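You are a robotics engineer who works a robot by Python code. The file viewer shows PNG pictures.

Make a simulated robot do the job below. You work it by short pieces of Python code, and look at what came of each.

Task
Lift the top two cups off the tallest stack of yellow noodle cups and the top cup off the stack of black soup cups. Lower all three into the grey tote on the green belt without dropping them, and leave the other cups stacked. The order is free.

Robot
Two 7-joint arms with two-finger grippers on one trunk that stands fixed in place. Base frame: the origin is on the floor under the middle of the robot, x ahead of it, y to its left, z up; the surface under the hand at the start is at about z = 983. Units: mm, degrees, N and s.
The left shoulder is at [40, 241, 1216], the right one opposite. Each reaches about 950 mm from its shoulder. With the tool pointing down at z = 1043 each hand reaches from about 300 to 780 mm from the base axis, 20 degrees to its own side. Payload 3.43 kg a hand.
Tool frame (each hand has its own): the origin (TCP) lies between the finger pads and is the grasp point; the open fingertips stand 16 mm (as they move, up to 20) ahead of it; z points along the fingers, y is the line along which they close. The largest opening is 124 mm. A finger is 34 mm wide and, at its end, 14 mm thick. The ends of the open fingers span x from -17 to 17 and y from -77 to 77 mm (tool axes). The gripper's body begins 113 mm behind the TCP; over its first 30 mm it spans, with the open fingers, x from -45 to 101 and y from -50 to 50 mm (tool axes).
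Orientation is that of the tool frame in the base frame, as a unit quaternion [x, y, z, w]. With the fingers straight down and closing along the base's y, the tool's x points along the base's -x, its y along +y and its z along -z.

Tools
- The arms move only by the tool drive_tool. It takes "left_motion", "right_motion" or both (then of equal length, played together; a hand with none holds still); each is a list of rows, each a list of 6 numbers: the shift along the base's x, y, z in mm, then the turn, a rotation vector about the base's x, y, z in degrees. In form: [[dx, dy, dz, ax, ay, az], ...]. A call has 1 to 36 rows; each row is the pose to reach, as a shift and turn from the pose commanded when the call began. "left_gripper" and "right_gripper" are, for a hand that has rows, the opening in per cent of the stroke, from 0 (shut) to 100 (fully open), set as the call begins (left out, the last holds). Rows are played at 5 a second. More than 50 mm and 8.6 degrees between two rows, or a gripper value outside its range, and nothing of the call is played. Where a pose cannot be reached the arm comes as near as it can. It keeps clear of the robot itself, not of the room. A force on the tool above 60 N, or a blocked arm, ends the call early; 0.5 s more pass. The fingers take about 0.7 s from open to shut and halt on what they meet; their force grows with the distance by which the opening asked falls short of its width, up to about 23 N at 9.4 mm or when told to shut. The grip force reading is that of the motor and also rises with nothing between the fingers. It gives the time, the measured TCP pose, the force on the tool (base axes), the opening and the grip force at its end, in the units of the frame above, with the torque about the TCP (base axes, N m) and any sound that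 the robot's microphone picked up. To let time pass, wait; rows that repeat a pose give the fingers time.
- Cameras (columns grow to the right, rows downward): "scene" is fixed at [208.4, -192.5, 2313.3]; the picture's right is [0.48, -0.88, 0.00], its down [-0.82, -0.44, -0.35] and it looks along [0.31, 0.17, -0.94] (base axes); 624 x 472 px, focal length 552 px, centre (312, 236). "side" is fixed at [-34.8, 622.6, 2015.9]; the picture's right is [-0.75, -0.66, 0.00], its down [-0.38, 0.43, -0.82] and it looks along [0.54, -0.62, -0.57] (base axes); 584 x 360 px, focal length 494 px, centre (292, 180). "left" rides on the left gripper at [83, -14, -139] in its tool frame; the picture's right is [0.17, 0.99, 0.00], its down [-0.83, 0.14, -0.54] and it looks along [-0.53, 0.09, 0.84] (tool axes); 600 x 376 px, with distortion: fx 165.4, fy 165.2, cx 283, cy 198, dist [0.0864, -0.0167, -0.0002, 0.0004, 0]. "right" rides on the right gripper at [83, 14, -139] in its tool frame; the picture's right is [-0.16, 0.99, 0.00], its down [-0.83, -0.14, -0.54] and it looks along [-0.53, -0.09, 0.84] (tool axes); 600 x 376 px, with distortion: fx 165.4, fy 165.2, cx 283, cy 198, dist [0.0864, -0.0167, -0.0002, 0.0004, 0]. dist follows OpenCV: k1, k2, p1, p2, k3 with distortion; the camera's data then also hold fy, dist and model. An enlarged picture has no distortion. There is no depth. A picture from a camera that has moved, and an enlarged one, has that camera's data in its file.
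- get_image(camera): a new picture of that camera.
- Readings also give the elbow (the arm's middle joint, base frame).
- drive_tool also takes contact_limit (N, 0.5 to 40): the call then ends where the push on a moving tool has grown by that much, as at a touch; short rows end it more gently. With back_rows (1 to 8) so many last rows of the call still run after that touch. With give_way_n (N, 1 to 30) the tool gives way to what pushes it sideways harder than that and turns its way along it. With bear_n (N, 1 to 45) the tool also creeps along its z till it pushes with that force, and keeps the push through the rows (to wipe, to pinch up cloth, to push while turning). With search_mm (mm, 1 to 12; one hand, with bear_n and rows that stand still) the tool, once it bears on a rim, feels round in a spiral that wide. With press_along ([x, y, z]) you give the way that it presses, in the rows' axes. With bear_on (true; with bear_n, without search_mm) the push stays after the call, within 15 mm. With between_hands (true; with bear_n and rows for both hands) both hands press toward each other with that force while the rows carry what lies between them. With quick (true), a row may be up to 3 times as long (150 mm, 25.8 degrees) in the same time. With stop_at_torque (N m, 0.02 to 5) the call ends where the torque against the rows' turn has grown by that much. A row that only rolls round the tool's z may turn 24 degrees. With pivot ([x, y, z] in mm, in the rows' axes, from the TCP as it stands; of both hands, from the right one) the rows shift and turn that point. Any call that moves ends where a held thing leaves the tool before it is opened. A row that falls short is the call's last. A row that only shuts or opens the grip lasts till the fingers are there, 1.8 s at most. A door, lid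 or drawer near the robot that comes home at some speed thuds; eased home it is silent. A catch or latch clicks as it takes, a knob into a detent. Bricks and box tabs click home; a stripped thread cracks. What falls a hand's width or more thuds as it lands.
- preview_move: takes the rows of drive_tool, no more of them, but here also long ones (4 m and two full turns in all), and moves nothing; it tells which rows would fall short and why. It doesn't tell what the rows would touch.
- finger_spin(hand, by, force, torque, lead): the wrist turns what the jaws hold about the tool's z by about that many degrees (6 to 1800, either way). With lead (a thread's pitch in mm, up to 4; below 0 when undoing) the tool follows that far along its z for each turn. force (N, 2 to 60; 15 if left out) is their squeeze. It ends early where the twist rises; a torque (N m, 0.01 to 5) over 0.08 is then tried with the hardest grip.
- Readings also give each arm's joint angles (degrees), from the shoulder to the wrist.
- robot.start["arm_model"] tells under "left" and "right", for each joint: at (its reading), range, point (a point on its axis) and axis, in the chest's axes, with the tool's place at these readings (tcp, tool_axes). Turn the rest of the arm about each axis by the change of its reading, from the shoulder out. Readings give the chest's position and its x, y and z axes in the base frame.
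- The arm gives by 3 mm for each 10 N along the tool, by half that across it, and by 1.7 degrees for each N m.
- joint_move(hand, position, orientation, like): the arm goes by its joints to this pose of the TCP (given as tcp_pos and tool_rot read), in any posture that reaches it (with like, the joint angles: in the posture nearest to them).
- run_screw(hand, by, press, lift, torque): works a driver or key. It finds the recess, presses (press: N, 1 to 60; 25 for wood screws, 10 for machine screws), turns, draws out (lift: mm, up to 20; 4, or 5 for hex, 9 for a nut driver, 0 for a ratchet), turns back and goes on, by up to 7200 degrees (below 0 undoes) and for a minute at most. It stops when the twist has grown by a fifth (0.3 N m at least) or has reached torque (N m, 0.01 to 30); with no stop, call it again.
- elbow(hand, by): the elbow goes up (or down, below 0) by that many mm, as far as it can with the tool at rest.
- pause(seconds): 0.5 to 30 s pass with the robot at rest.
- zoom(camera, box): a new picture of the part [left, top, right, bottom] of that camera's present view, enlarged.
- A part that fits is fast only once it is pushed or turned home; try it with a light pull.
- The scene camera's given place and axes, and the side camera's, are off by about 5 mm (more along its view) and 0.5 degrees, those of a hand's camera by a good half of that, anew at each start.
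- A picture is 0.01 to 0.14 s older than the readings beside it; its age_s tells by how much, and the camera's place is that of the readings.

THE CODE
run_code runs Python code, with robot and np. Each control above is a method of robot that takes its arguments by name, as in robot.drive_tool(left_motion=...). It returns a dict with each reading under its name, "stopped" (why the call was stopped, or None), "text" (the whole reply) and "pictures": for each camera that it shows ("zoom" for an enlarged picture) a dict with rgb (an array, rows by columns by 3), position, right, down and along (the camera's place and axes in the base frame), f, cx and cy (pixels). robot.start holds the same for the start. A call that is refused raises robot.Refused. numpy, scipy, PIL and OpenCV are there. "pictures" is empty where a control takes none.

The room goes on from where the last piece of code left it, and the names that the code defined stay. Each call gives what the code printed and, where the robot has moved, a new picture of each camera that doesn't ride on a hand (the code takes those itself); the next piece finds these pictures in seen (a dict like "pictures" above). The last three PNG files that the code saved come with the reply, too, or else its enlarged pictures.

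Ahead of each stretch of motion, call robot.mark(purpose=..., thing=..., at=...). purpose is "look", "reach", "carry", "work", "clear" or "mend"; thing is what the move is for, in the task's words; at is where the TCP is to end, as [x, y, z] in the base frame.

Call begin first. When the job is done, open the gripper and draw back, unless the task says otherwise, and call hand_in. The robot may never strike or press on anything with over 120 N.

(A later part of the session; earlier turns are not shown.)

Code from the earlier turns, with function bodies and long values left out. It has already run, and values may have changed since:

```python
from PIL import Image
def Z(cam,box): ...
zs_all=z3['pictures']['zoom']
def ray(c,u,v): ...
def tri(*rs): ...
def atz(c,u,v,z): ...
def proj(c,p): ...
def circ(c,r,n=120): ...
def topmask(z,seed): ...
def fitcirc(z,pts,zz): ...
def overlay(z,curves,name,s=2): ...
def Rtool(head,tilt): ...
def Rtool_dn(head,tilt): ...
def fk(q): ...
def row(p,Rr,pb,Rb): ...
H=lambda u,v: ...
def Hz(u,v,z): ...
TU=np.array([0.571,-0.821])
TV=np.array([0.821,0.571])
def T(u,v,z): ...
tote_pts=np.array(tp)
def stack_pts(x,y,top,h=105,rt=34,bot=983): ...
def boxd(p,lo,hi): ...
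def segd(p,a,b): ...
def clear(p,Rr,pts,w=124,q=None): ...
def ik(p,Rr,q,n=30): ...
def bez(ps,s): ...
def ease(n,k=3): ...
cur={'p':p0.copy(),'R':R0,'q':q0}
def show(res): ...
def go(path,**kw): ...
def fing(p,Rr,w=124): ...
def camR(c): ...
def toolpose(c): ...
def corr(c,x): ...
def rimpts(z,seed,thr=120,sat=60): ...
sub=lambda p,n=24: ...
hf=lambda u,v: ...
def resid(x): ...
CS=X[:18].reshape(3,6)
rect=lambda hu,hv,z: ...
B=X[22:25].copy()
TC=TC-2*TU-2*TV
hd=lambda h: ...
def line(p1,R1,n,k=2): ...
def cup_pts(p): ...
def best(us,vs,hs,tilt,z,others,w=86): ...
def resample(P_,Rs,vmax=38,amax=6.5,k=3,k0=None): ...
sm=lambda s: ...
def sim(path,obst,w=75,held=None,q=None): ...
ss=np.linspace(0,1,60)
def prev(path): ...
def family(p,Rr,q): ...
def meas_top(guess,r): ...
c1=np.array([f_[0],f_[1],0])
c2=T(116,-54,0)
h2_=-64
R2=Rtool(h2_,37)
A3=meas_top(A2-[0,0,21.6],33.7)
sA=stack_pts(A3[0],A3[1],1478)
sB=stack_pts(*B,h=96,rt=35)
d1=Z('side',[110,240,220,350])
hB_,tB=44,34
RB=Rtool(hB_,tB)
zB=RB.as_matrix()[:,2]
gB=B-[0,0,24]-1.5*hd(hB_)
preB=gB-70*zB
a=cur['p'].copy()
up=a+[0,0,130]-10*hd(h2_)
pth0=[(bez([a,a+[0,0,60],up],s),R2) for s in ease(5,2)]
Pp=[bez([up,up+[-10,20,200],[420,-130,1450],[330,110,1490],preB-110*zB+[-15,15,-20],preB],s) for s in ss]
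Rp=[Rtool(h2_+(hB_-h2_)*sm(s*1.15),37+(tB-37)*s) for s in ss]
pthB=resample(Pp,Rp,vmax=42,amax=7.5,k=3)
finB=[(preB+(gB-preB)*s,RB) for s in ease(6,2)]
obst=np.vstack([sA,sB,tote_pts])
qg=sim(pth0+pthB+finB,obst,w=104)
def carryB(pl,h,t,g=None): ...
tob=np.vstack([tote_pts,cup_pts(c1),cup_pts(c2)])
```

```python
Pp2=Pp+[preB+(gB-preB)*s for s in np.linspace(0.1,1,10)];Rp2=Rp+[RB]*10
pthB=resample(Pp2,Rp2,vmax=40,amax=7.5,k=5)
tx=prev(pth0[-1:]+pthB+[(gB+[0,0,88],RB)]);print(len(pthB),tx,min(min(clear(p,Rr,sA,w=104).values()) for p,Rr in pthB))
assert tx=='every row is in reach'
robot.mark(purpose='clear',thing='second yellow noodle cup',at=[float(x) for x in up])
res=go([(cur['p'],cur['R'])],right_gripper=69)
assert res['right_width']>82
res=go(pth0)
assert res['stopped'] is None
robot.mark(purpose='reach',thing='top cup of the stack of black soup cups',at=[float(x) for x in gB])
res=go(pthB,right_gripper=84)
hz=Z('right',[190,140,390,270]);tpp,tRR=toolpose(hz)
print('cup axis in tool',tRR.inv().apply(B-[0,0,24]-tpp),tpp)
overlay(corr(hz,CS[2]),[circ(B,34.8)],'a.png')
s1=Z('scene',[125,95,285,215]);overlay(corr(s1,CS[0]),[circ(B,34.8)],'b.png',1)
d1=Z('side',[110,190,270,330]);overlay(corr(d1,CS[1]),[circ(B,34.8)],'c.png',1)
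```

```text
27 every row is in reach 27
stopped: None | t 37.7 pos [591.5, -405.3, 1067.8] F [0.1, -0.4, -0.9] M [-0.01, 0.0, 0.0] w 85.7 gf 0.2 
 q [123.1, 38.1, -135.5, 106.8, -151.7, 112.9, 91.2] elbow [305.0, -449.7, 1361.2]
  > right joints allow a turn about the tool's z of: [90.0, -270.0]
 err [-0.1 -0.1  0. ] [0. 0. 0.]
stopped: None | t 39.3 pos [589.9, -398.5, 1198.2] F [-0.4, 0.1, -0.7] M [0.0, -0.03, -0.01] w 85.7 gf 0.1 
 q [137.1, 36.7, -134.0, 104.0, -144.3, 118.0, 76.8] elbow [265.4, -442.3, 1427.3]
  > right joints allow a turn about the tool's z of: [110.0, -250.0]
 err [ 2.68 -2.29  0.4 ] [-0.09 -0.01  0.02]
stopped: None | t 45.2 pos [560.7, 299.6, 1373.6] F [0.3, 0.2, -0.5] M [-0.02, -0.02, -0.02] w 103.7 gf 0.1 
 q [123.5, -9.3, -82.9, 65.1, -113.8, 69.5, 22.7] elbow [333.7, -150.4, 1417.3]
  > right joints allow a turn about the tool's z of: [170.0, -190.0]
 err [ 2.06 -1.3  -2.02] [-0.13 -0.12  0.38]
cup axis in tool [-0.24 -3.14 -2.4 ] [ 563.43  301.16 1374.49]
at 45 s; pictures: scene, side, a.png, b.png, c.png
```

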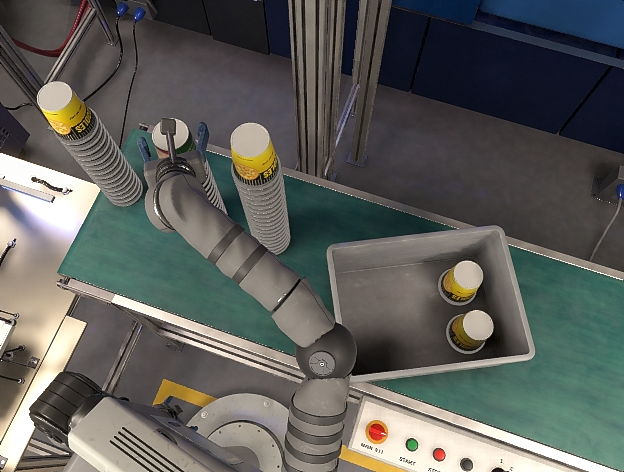

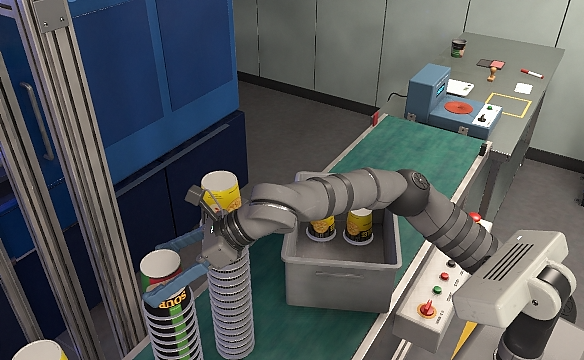

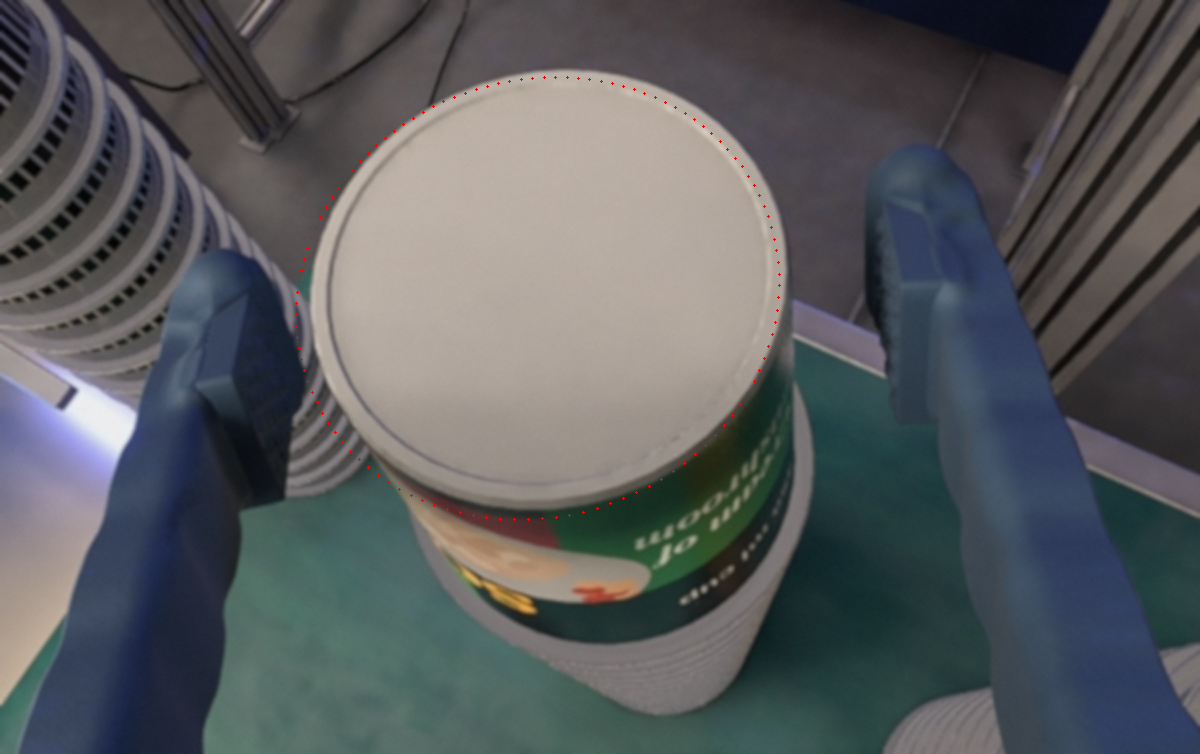

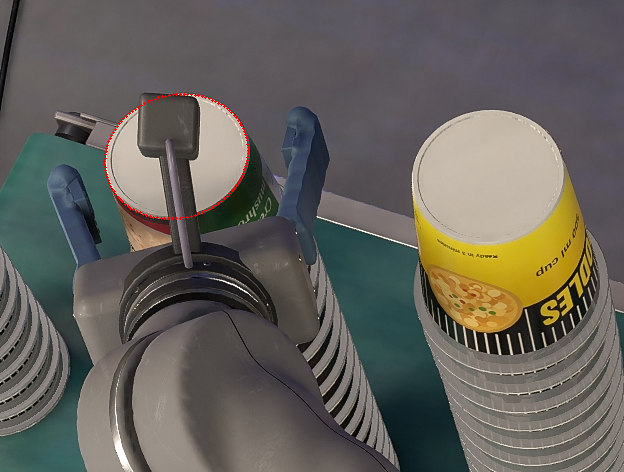

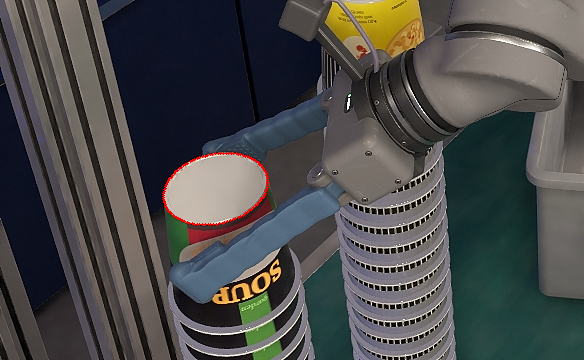

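```python
res=go([(cur['p']+RB.apply([0,-1,0]),cur['R'])],right_gripper=57)
assert res['right_grasp_force']>3
pg=cur['p'].copy();pl3=T(8,58,1062)
robot.mark(purpose='carry',thing='top black soup cup',at=[float(x) for x in pl3])
res=go([(pg+[0,0,dz],RB) for dz in (2,5,9,14,20,27,35)])
d1=Z('side',[100,215,230,345]);overlay(corr(d1,CS[1]),[circ(B+[0,0,35],34.8),circ(B-[0,0,95+21.3],46.5)],'c.png',2)
```

```text
stopped: None | t 46.1 pos [559.2, 301.6, 1376.6] F [0.2, -0.5, -0.5] M [0.0, -0.04, -0.02] w 74.2 gf 6.5 
 q [123.4, -9.3, -82.7, 65.3, -113.8, 69.3, 23.2] elbow [333.6, -151.7, 1417.6]
  > right joints allow a turn about the tool's z of: [170.0, -190.0]
 err [ 1.26 -0.02  0.98] [0.33 0.13 0.12]
stopped: None | t 48.0 pos [559.6, 302.5, 1408.9] F [0.6, -0.9, 0.0] M [-0.01, 0.01, -0.03] w 73.6 gf 5.0 
 q [126.1, -11.3, -81.1, 58.8, -110.7, 71.7, 17.5] elbow [323.1, -139.5, 1428.1]
  > right joints allow a turn about the tool's z of: [170.0, -190.0]
 err [ 1.66  0.88 -1.72] [0.33 0.13 0.12]
at 48 s; pictures: scene, side, c.png
```

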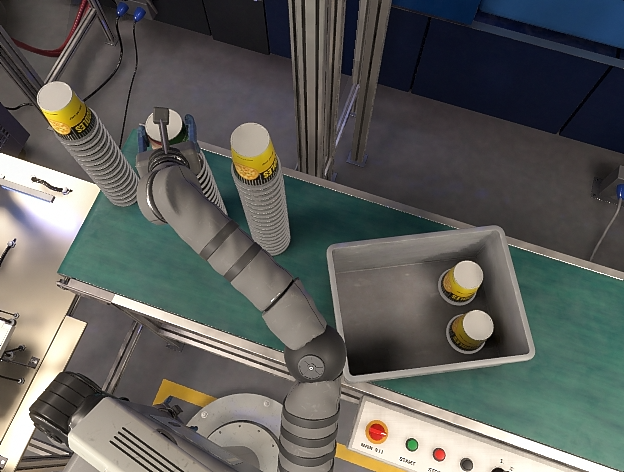

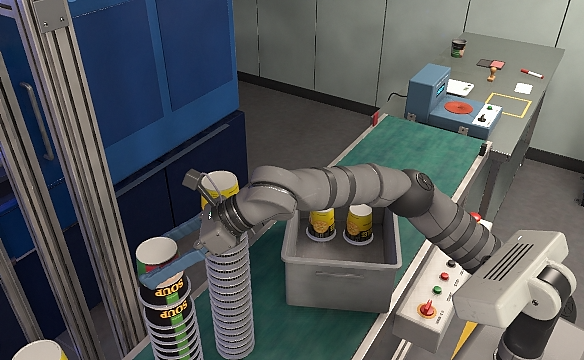

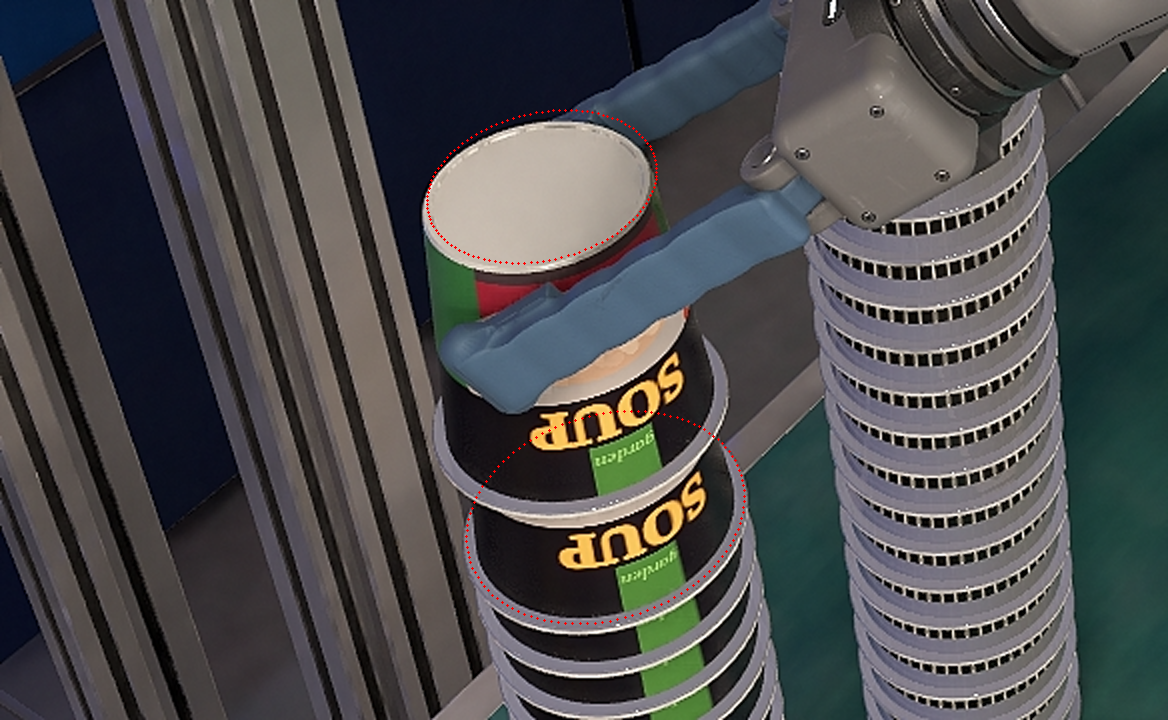

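```python
zz_=Z('scene',[420,290,520,365]);c_=corr(zz_,CS[0]);s_=proj(c_,T(116,-54,1091))[0].astype(int)
f_,sd=fitcirc(c_,topmask(zz_,s_),1091);c2=np.array([f_[0],f_[1],0]);print('cup 2',f_,sd,(c2[:2]-TC)@TU,(c2[:2]-TC)@TV)
tob=np.vstack([tote_pts,cup_pts(c1),cup_pts(c2)])
def place3(u,v,h,t):
    d=np.radians(t-tB);return T(u,v,986+74*np.cos(d)+46.5*np.sin(d))+(74*np.sin(d)+1)*hd(h)
out=[]
for t in (40,43):
  out=[]
  for u,v in ((8,40),(8,50),(8,58),(12,30),(18,15)):
    for h in (-10,-16,-22,-30):
        pl=place3(u,v,h,t);q,e=ik(pl,Rtool(h,t),[112,49,-114,118,-153,85,66])
        c=clear(pl,Rtool(h,t),tob,87,q);out.append((min(c['fing']*1.7,c['body'],c['wrist'],c['fore']+8),t,u,v,h,c,q.round(),round(e,1)))
  out.sort(key=lambda o:-o[0])
  for o in out[:3]:print(o)
h3,t3=-16,43;pl3=place3(8,48,h3,t3);R3=Rtool(h3,t3)
top=pg+[0,0,92];ab3=np.array([*(pl3-6*hd(h3))[:2],1268])
pathc=[(pg+[0,0,dz],RB) for dz in (44,57,71,84,92)]+resample([bez([top,top+[-90,-45,8],[370,190,1475],[400,-40,1460],ab3+[0,0,170],ab3],s) for s in ss],[Rtool(hB_+(h3-hB_)*sm((s-.1)/.9),tB+(t3-tB)*sm((s-.4)/.6)) for s in ss],amax=7.5)
sB=stack_pts(B[0],B[1],B[2]-22,h=96,rt=35)
qq=sim(pathc+[(pl3+[0,0,dz],R3) for dz in (150,100,50,0)],np.vstack([sA,tote_pts]),held=80);print(clear(pl3,R3,tob,87,qq))
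print(prev(pathc+[(pl3+[0,0,100],R3),(pl3,R3)]))
```

```text
cup 2 [ 593.02 -405.47   33.48] 0.14772202633976117 117.2592198607238 -53.778996474592105
(22.099999999999998, 40, 8, 58, -10, {'fing': 13, 'body': 26, 'cam': 95, 'wrist': 31, 'fore': 18, 'upper': 189}, array([ 111.,   50., -115.,  120., -158.,   83.,   68.]), np.float64(0.0))
(20, 40, 8, 50, -16, {'fing': 19, 'body': 20, 'cam': 100, 'wrist': 22, 'fore': 21, 'upper': 183}, array([ 112.,   48., -116.,  120., -160.,   90.,   71.]), np.float64(0.0))
(20, 40, 8, 58, -16, {'fing': 12, 'body': 20, 'cam': 93, 'wrist': 22, 'fore': 23, 'upper': 177}, array([ 112.,   47., -116.,  119., -159.,   90.,   71.]), np.float64(0.0))
(27, 43, 8, 50, -16, {'fing': 17, 'body': 27, 'cam': 95, 'wrist': 36, 'fore': 32, 'upper': 184}, array([ 113.,   48., -115.,  118., -155.,   89.,   68.]), np.float64(0.0))
(24, 43, 8, 50, -10, {'fing': 15, 'body': 24, 'cam': 96, 'wrist': 38, 'fore': 27, 'upper': 194}, array([ 112.,   51., -114.,  118., -153.,   83.,   64.]), np.float64(0.0))
(24, 43, 12, 30, -30, {'fing': 29, 'body': 24, 'cam': 105, 'wrist': 24, 'fore': 29, 'upper': 175}, array([ 114.,   43., -117.,  117., -157.,  102.,   75.]), np.float64(0.0))
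[ 558.  302. 1420.] [ 127.  -12.  -81.   57. -110.   73.   16.] 0.0 [ 317. -135. 1432.] body 44 cup 78
[ 558.  302. 1433.] [ 128.  -13.  -80.   54. -109.   74.   13.] 0.0 [ 312. -129. 1437.] body 46 cup 78
[ 558.  302. 1447.] [ 129.  -14.  -80.   50. -108.   75.   11.] 0.0 [ 305. -122. 1441.] body 50 cup 78
[ 558.  302. 1460.] [ 130.  -15.  -79.   47. -107.   76.    8.] 0.0 [ 299. -115. 1444.] body 54 cup 78
[ 558.  302. 1468.] [ 131.  -16.  -79.   44. -106.   77.    6.] 0.0 [ 294. -109. 1446.] body 57 cup 79
[ 547.  296. 1469.] [ 132.  -14.  -79.   49. -106.   77.    9.] 0.0 [ 296. -123. 1452.] fing 58 cup 76
[ 526.  284. 1470.] [ 133.  -10.  -79.   57. -107.   78.   13.] 0.0 [ 297. -146. 1461.] fing 59 cup 71
[ 496.  262. 1471.] [ 134.   -5.  -78.   67. -108.   79.   19.] 0.2 [ 296. -179. 1473.] fing 58 cup 67
[ 471.  234. 1472.] [ 136.   -0.  -78.   76. -109.   81.   25.] 0.0 [ 289. -209. 1485.] fing 60 cup 62
[ 454.  202. 1471.] [ 138.    4.  -79.   83. -111.   84.   30.] 0.0 [ 279. -237. 1495.] fing 57 cup 59
[ 443.  167. 1469.] [ 141.    8.  -79.   89. -111.   87.   34.] 0.0 [ 268. -264. 1503.] fing 58 cup 56
[ 439.  130. 1467.] [ 143.   12.  -81.   94. -112.   90.   38.] 0.0 [ 257. -289. 1509.] fing 70 cup 55
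[ 440.   93. 1463.] [ 144.   16.  -82.   98. -113.   93.   40.] 0.0 [ 247. -313. 1511.] fing 88 cup 58
[ 446.   57. 1459.] [ 146.   20.  -84.  101. -114.   96.   41.] 0.0 [ 239. -335. 1511.] fing 97 cup 66
[ 454.   21. 1454.] [ 146.   23.  -86.  103. -114.   98.   41.] 0.0 [ 231. -354. 1509.] fing 96 cup 78
[ 466.  -13. 1448.] [ 147.   26.  -88.  104. -115.  100.   41.] 0.0 [ 226. -373. 1505.] fing 101 cup 94
[ 480.  -47. 1441.] [ 147.   29.  -91.  105. -116.  101.   40.] 0.0 [ 222. -389. 1499.] fing 114 cup 114
[ 495.  -80. 1433.] [ 147.   31.  -94.  105. -117.  103.   40.] 0.0 [ 219. -404. 1493.] fing 134 cup 136
[ 512. -111. 1424.] [ 147.   33.  -96.  105. -119.  103.   39.] 0.0 [ 218. -417. 1485.] fing 157 cup 160
[ 530. -141. 1413.] [ 146.   35.  -99.  105. -120.  104.   39.] 0.0 [ 219. -428. 1477.] fing 178 cup 169
[ 549. -170. 1399.] [ 145.   37. -101.  104. -122.  103.   39.] 0.0 [ 221. -438. 1468.] fing 197 cup 160
[ 568. -197. 1383.] [ 144.   39. -104.  104. -124.  103.   39.] 0.0 [ 226. -447. 1458.] fing 200 cup 146
[ 587. -221. 1362.] [ 142.   40. -106.  103. -126.  102.   39.] 0.0 [ 231. -455. 1446.] fing 179 cup 126
[ 604. -241. 1336.] [ 139.   42. -108.  103. -128.  100.   41.] 0.0 [ 238. -463. 1433.] fing 153 cup 101
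[ 616. -255. 1304.] [ 137.   43. -109.  105. -130.   98.   44.] 0.0 [ 245. -471. 1418.] fing 122 cup 71
[ 620. -259. 1280.] [ 135.   44. -110.  106. -132.   97.   46.] 0.0 [ 249. -475. 1407.] fing 99 cup 52
[ 621. -259. 1268.] [ 134.   45. -110.  108. -133.   96.   48.] 0.0 [ 251. -478. 1402.] fing 88 cup 44
[ 626. -261. 1216.] [ 129.   46. -112.  111. -137.   93.   54.] 0.0 [ 261. -485. 1381.] fing 46 cup 33
[ 626. -261. 1166.] [ 125.   47. -114.  115. -142.   91.   59.] 0.0 [ 270. -489. 1360.] fing 23 cup 33
[ 626. -261. 1116.] [ 120.   47. -116.  117. -148.   89.   65.] 0.0 [ 280. -491. 1339.] fing 23 cup 33
[ 626. -261. 1066.] [ 115.   47. -118.  118. -153.   87.   70.] 0.0 [ 290. -491. 1317.] fing 23 cup 33
{'fing': 19, 'body': 27, 'cam': 97, 'wrist': 36, 'fore': 33, 'upper': 189}
every row is in reach
at 48 s; pictures: scene, side, 138_zoom.png
```

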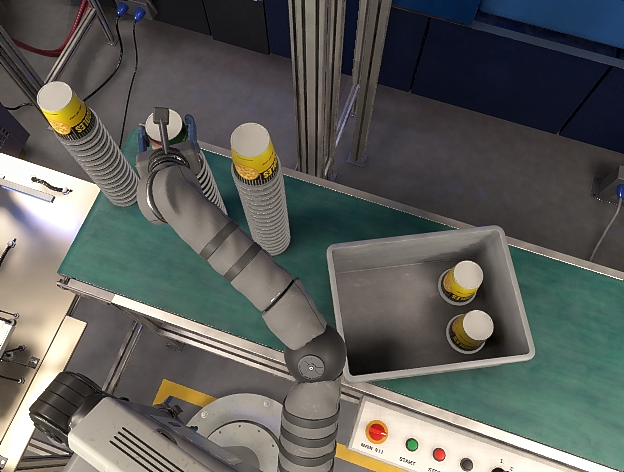

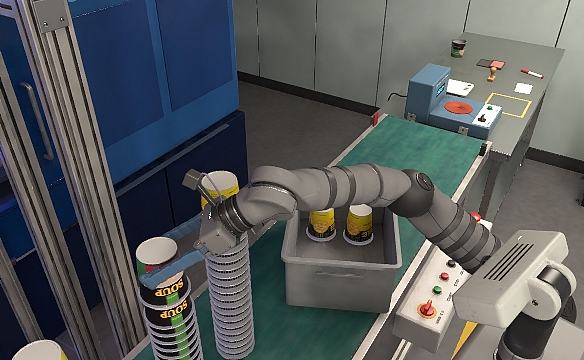

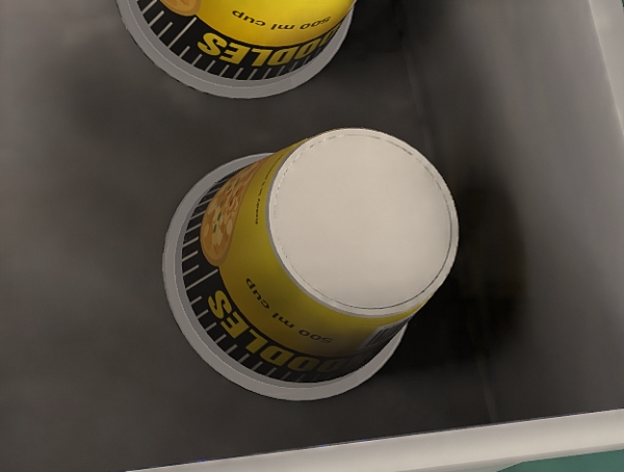

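```python
h3,t3=-15,41;pl3=place3(8,52,h3,t3);R3=Rtool(h3,t3)
ab3=np.array([*(pl3-6*hd(h3))[:2],1262])
pathc=[(pg+[0,0,dz],RB) for dz in (44,57,71,84,92)]+resample([bez([top,top+[-90,-45,8],[370,190,1475],[400,-40,1460],ab3+[0,0,170],ab3],s) for s in ss],[Rtool(hB_+(h3-hB_)*sm((s-.1)/.9),tB+(t3-tB)*sm((s-.4)/.6)) for s in ss],amax=7.5)
assert prev(pathc+[(pl3+[0,0,100],R3),(pl3,R3)])=='every row is in reach'
robot.mark(purpose='carry',thing='top black soup cup',at=[float(x) for x in pl3])
res=go(pathc)
hz=Z('right',[170,120,410,290]);tpp,tRR=toolpose(hz);print(tpp)
overlay(corr(hz,CS[2]),[rect(186,136,1162),rect(184,134,986),circ(T(8,52,986),47)],'a.png')
d1=Z('side',[270,110,440,250])
overlay(corr(d1,CS[1]),[circ(tpp-[0,0,74]-10*hd(h3),46.5,40)],'c.png')
qq=sim([(pl3+[0,0,dz],R3) for dz in (150,100,50,0)],tote_pts,held=80);print(clear(pl3,R3,tob,87,qq))
```

```text
stopped: None | t 53.8 pos [619.6, -255.0, 1261.5] F [-0.3, 0.2, -0.5] M [-0.01, -0.02, 0.0] w 73.6 gf 5.3 
 q [132.0, 45.8, -109.0, 110.6, -136.6, 95.9, 49.8] elbow [249.9, -483.3, 1394.0]
  > right joints allow a turn about the tool's z of: [140.0, -240.0]
 err [-1.76  1.42 -0.5 ] [-0.25 -0.58  0.14]
[ 622.28 -254.98 1261.59]
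[ 627. -258. 1215.] [ 128.   47. -111.  113. -140.   93.   54.] 0.0 [ 263. -488. 1374.] fing 43 cup 31
[ 627. -258. 1165.] [ 123.   48. -113.  116. -145.   91.   60.] 0.0 [ 271. -492. 1353.] fing 21 cup 31
[ 627. -258. 1115.] [ 119.   48. -115.  118. -151.   89.   66.] 0.0 [ 281. -494. 1332.] fing 21 cup 31
[ 627. -258. 1065.] [ 113.   48. -117.  119. -157.   87.   71.] 0.0 [ 291. -493. 1310.] fing 21 cup 31
{'fing': 17, 'body': 23, 'cam': 97, 'wrist': 28, 'fore': 25, 'upper': 186}
at 54 s; pictures: scene, side, a.png, c.png
```

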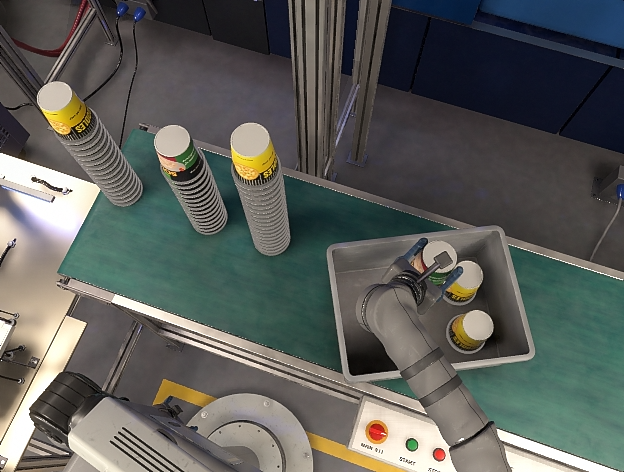

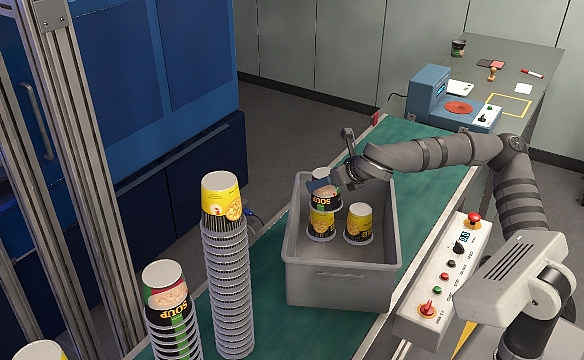

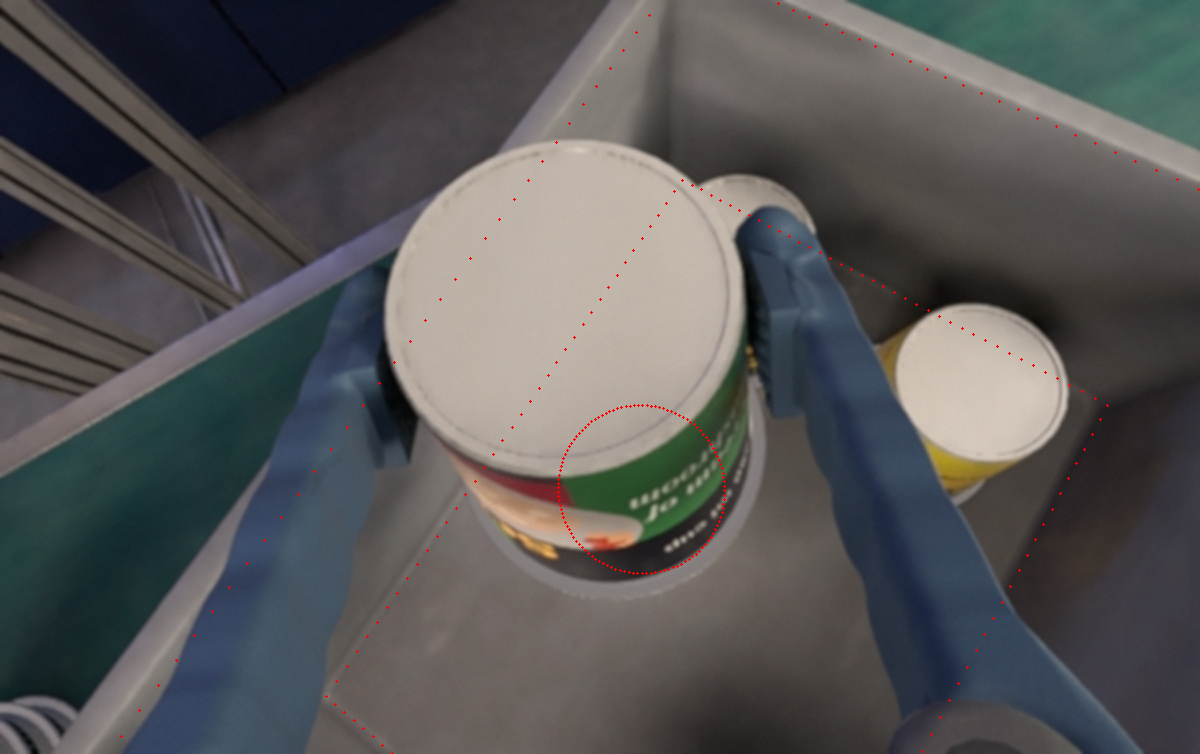

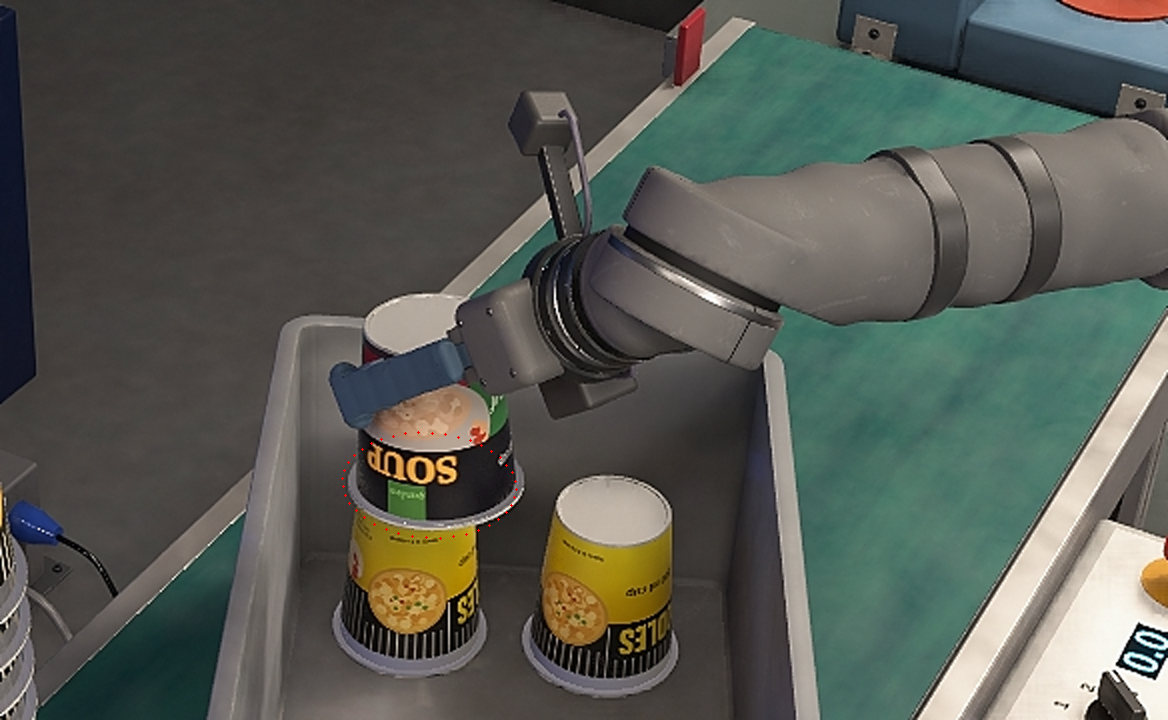

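```python
a=cur['p'].copy();e=pl3+[0,0,20]
res=go([(bez([a,pl3+[0,0,120],e],s),R3) for s in ease(8,3)])
if res['stopped'] is None and np.linalg.norm(res['right_force'])<3:
    res=go([(pl3+[0,0,dz],R3) for dz in (15,10,6,3,0,-2,-4,-6,-8,-10,-12)],contact_limit=3)
hz=Z('right',[170,120,410,290]);tpp,tRR=toolpose(hz);print(tpp)
overlay(corr(hz,CS[2]),[rect(184,134,986),circ(T(8,52,986),46.5)],'a.png')
d1=Z('side',[270,140,430,290]);overlay(corr(d1,CS[1]),[circ(T(8,52,986),46.5,40),rect(200,150,1162)],'c.png')
```

```text
stopped: None | t 55.9 pos [628.3, -254.7, 1082.5] F [0.4, 0.0, -0.5] M [-0.01, -0.02, 0.0] w 73.6 gf 5.3 
 q [115.8, 47.3, -117.2, 118.8, -155.3, 87.3, 69.9] elbow [286.5, -492.4, 1319.9]
  > right joints allow a turn about the tool's z of: [110.0, -260.0]
 err [ 1.15  3.27 -2.62] [-0.14 -0.49  0.18]
stopped: stopped in row 10 (right hand): the force on the tool changed by as much as was asked; the commanded pose now lies on the row's line, as far along as the tool got | t 58.4 pos [626.7, -256.8, 1059.0] F [-0.2, -0.9, 1.4] M [0.03, 0.0, 0.01] w 73.6 gf 5.3 
 q [113.1, 47.6, -117.8, 119.5, -158.4, 87.0, 72.0] elbow [291.6, -493.6, 1308.6]
  > right joints allow a turn about the tool's z of: [110.0, -270.0]
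  > stopped in row 10 (right hand): the force on the tool changed by as much as was asked; the commanded pose now lies on the row's line, as far along as the tool got
 err [0. 0. 0.] [0. 0. 0.]
[ 628.27 -256.56 1060.47]
at 58 s; pictures: scene, side, a.png, c.png
```

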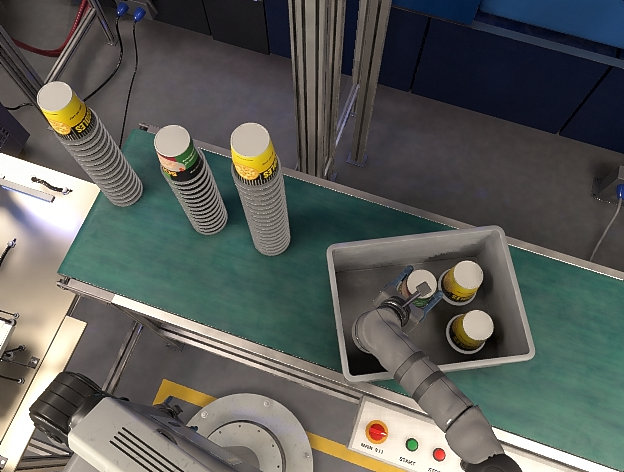

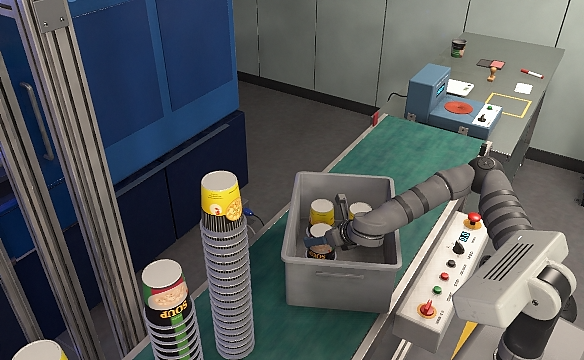

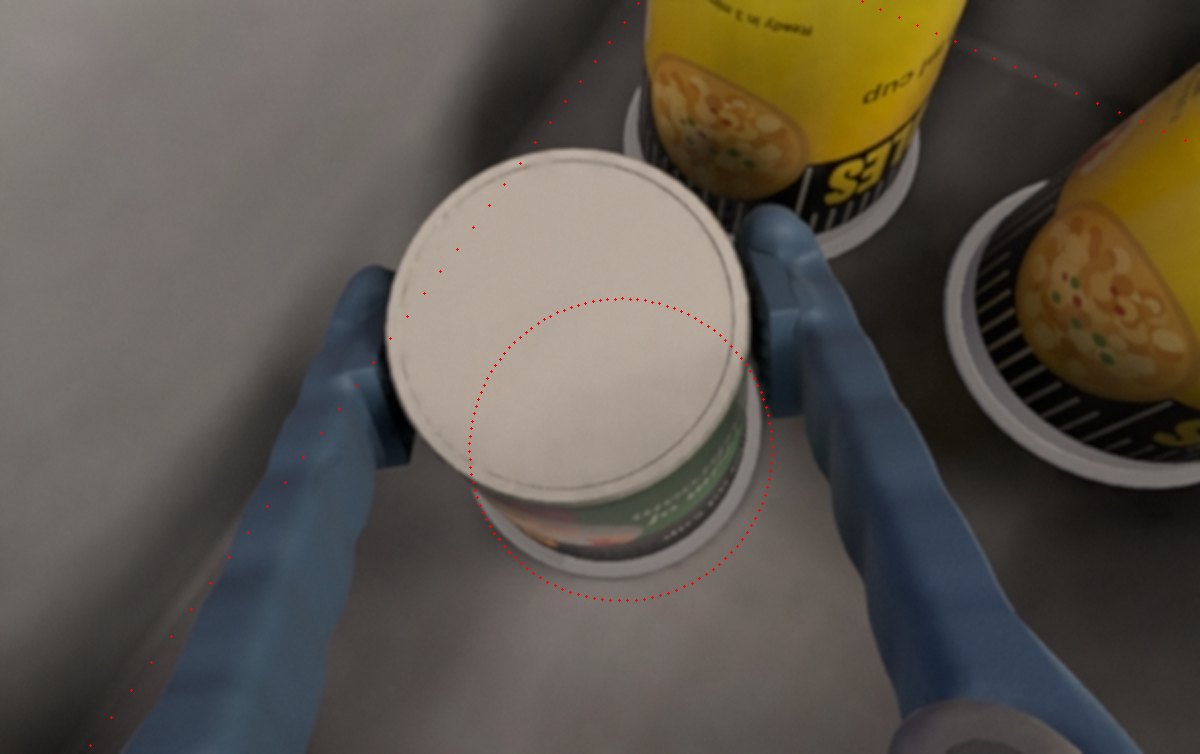

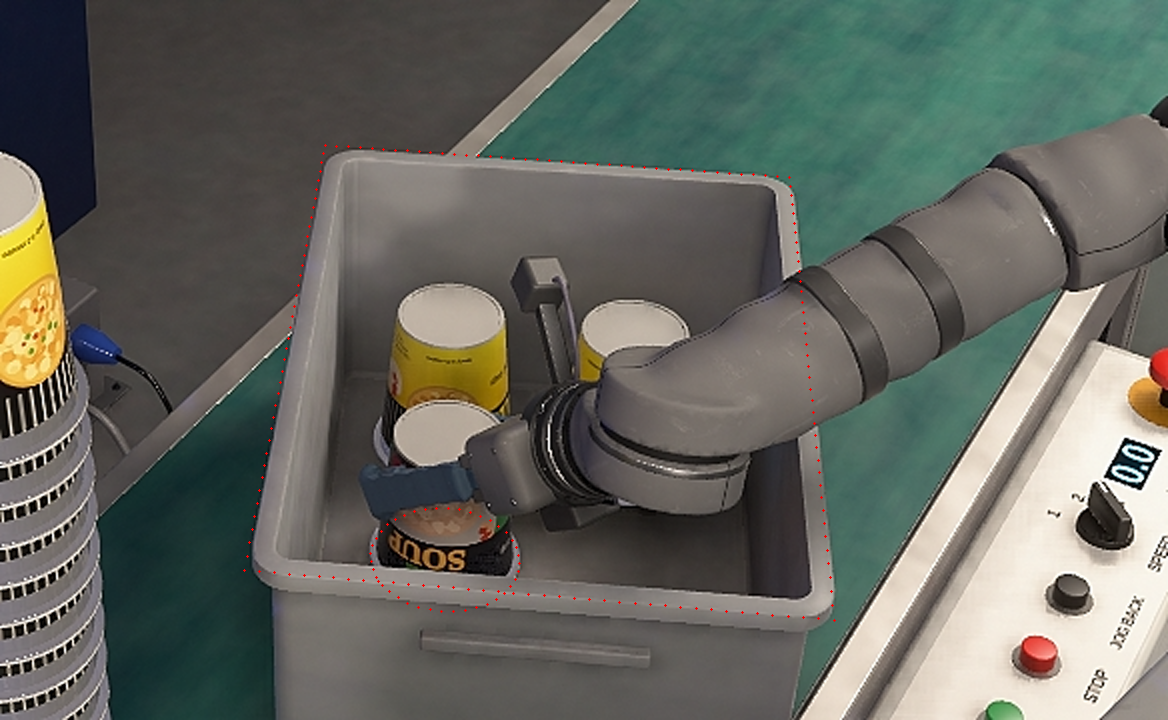

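```python
a=cur['p'].copy();up=a+[0,0,140]-10*hd(h3);end=up+[-70,-10,130]
p_1=[(bez([a,a+[0,0,70],up],s),R3) for s in ease(5,2)]
p_2=[(bez([up,up+[-10,0,70],end],s),R3) for s in ease(5,2)]
assert prev(p_1+p_2)=='every row is in reach'
robot.mark(purpose='clear',thing='top black soup cup',at=[float(x) for x in end])
res=go([(cur['p'],cur['R'])],right_gripper=71)
assert res['right_width']>84
res=go(p_1)
assert res['stopped'] is None
res=go(p_2,right_gripper=100)
meas_top(A3,33.7);meas_top(B-[0,0,22],34.8)
f1=Z('right',[150,110,430,310]);Image.fromarray(f1['rgb']).resize((1200,752),Image.BICUBIC).save('a.png')
f2=Z('scene',[20,60,300,270]);Image.fromarray(np.hstack([zs_all['rgb'],f2['rgb']])).save('b.png')
f3=Z('side',[260,150,430,320]);overlay(corr(f3,CS[1]),[rect(200,150,1162)],'c.png')
```

```text
stopped: None | t 59.1 pos [626.7, -256.7, 1059.0] F [-0.7, -0.1, 0.5] M [0.0, 0.0, -0.01] w 88.0 gf 0.0 
 q [113.1, 47.5, -117.8, 119.5, -158.4, 87.0, 72.0] elbow [291.6, -493.6, 1308.6]
  > right joints allow a turn about the tool's z of: [110.0, -270.0]
 err [0.  0.1 0. ] [0. 0. 0.]
stopped: None | t 60.6 pos [617.4, -256.1, 1199.2] F [0.9, 0.9, -0.6] M [0.0, -0.01, -0.01] w 88.0 gf 0.0 
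 q [127.2, 47.3, -111.4, 115.5, -141.5, 93.6, 56.8] elbow [260.8, -490.0, 1371.6]
  > right joints allow a turn about the tool's z of: [130.0, -250.0]
 err [ 0.36 -1.89  0.2 ] [ 0.14  0.14 -0.22]
stopped: None | t 62.1 pos [547.4, -267.1, 1329.3] F [0.6, 0.4, -0.1] M [0.0, 0.0, 0.0] w 123.9 gf 0.0 
 q [144.0, 49.4, -107.6, 114.9, -129.6, 105.2, 42.8] elbow [201.1, -502.1, 1422.6]
  > right joints allow a turn about the tool's z of: [150.0, -220.0]
 err [ 0.36 -2.89  0.3 ] [ 0.11  0.25 -0.12]
top [ 586.66  131.97 1475.9    33.98] rms 0.22976219698371975
top [ 558.47  303.59 1376.65   34.93] rms 0.3258821003185899
at 62 s; pictures: scene, side, a.png, b.png, c.png
```

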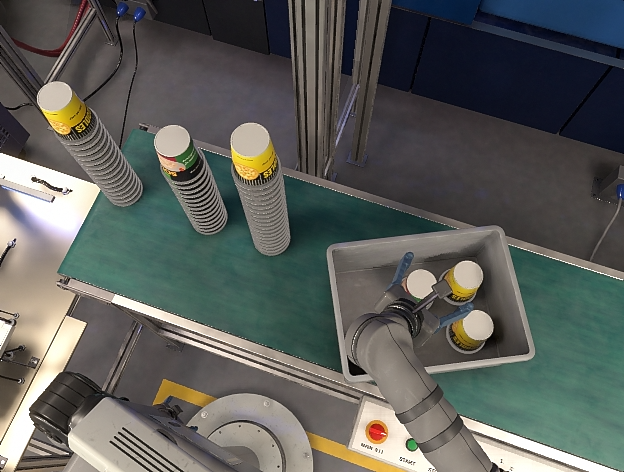

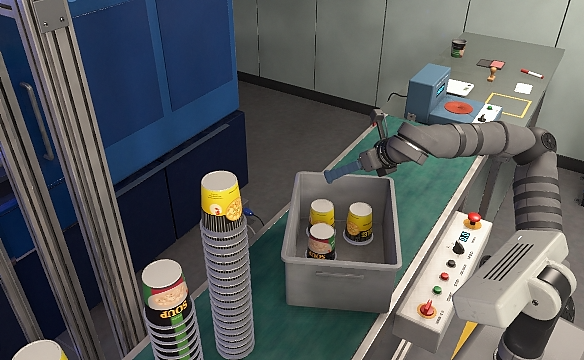

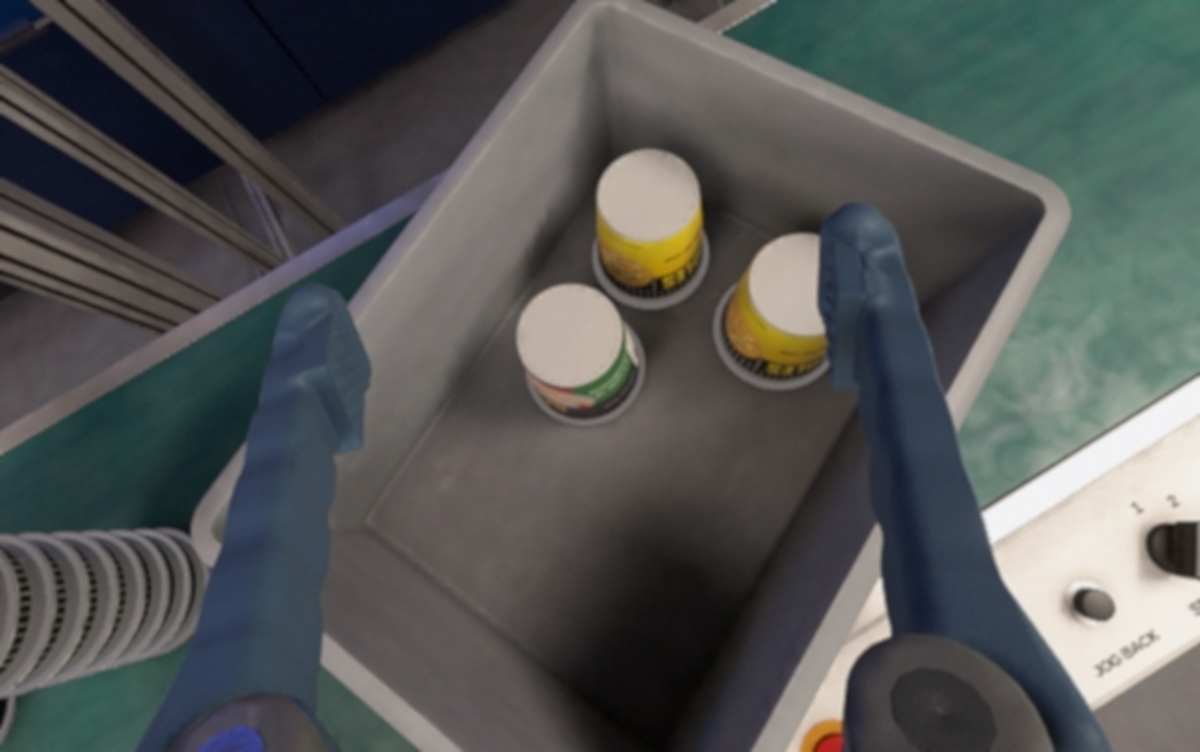

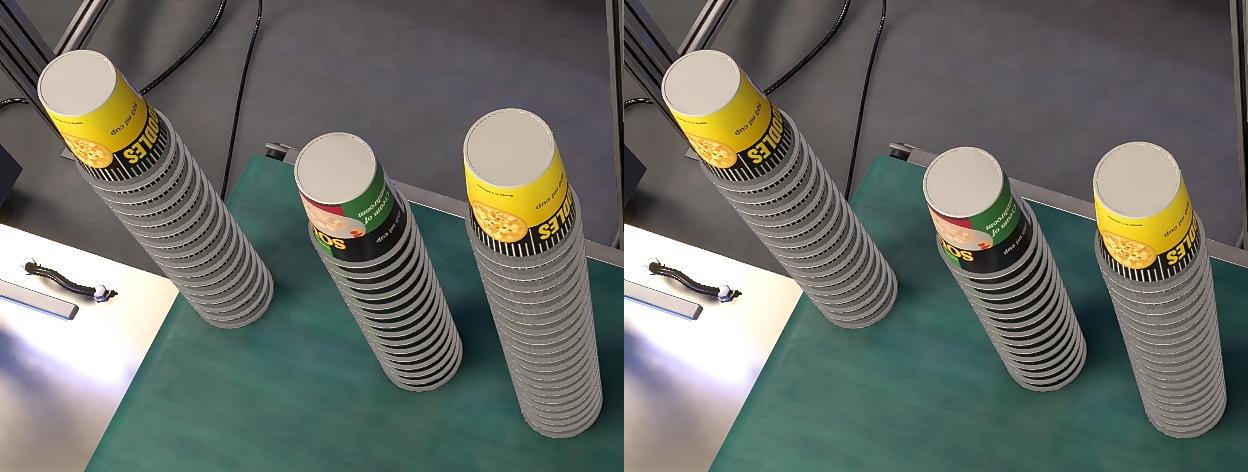

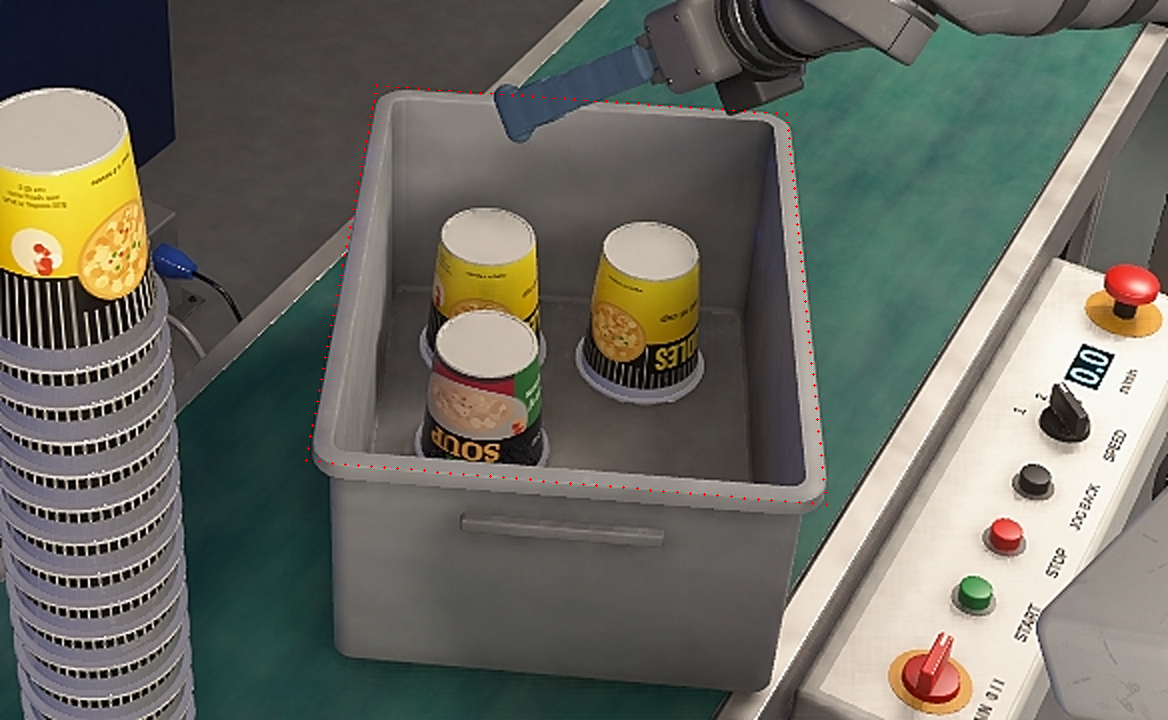

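Request:
hand_in()

```text
Handed in.
```

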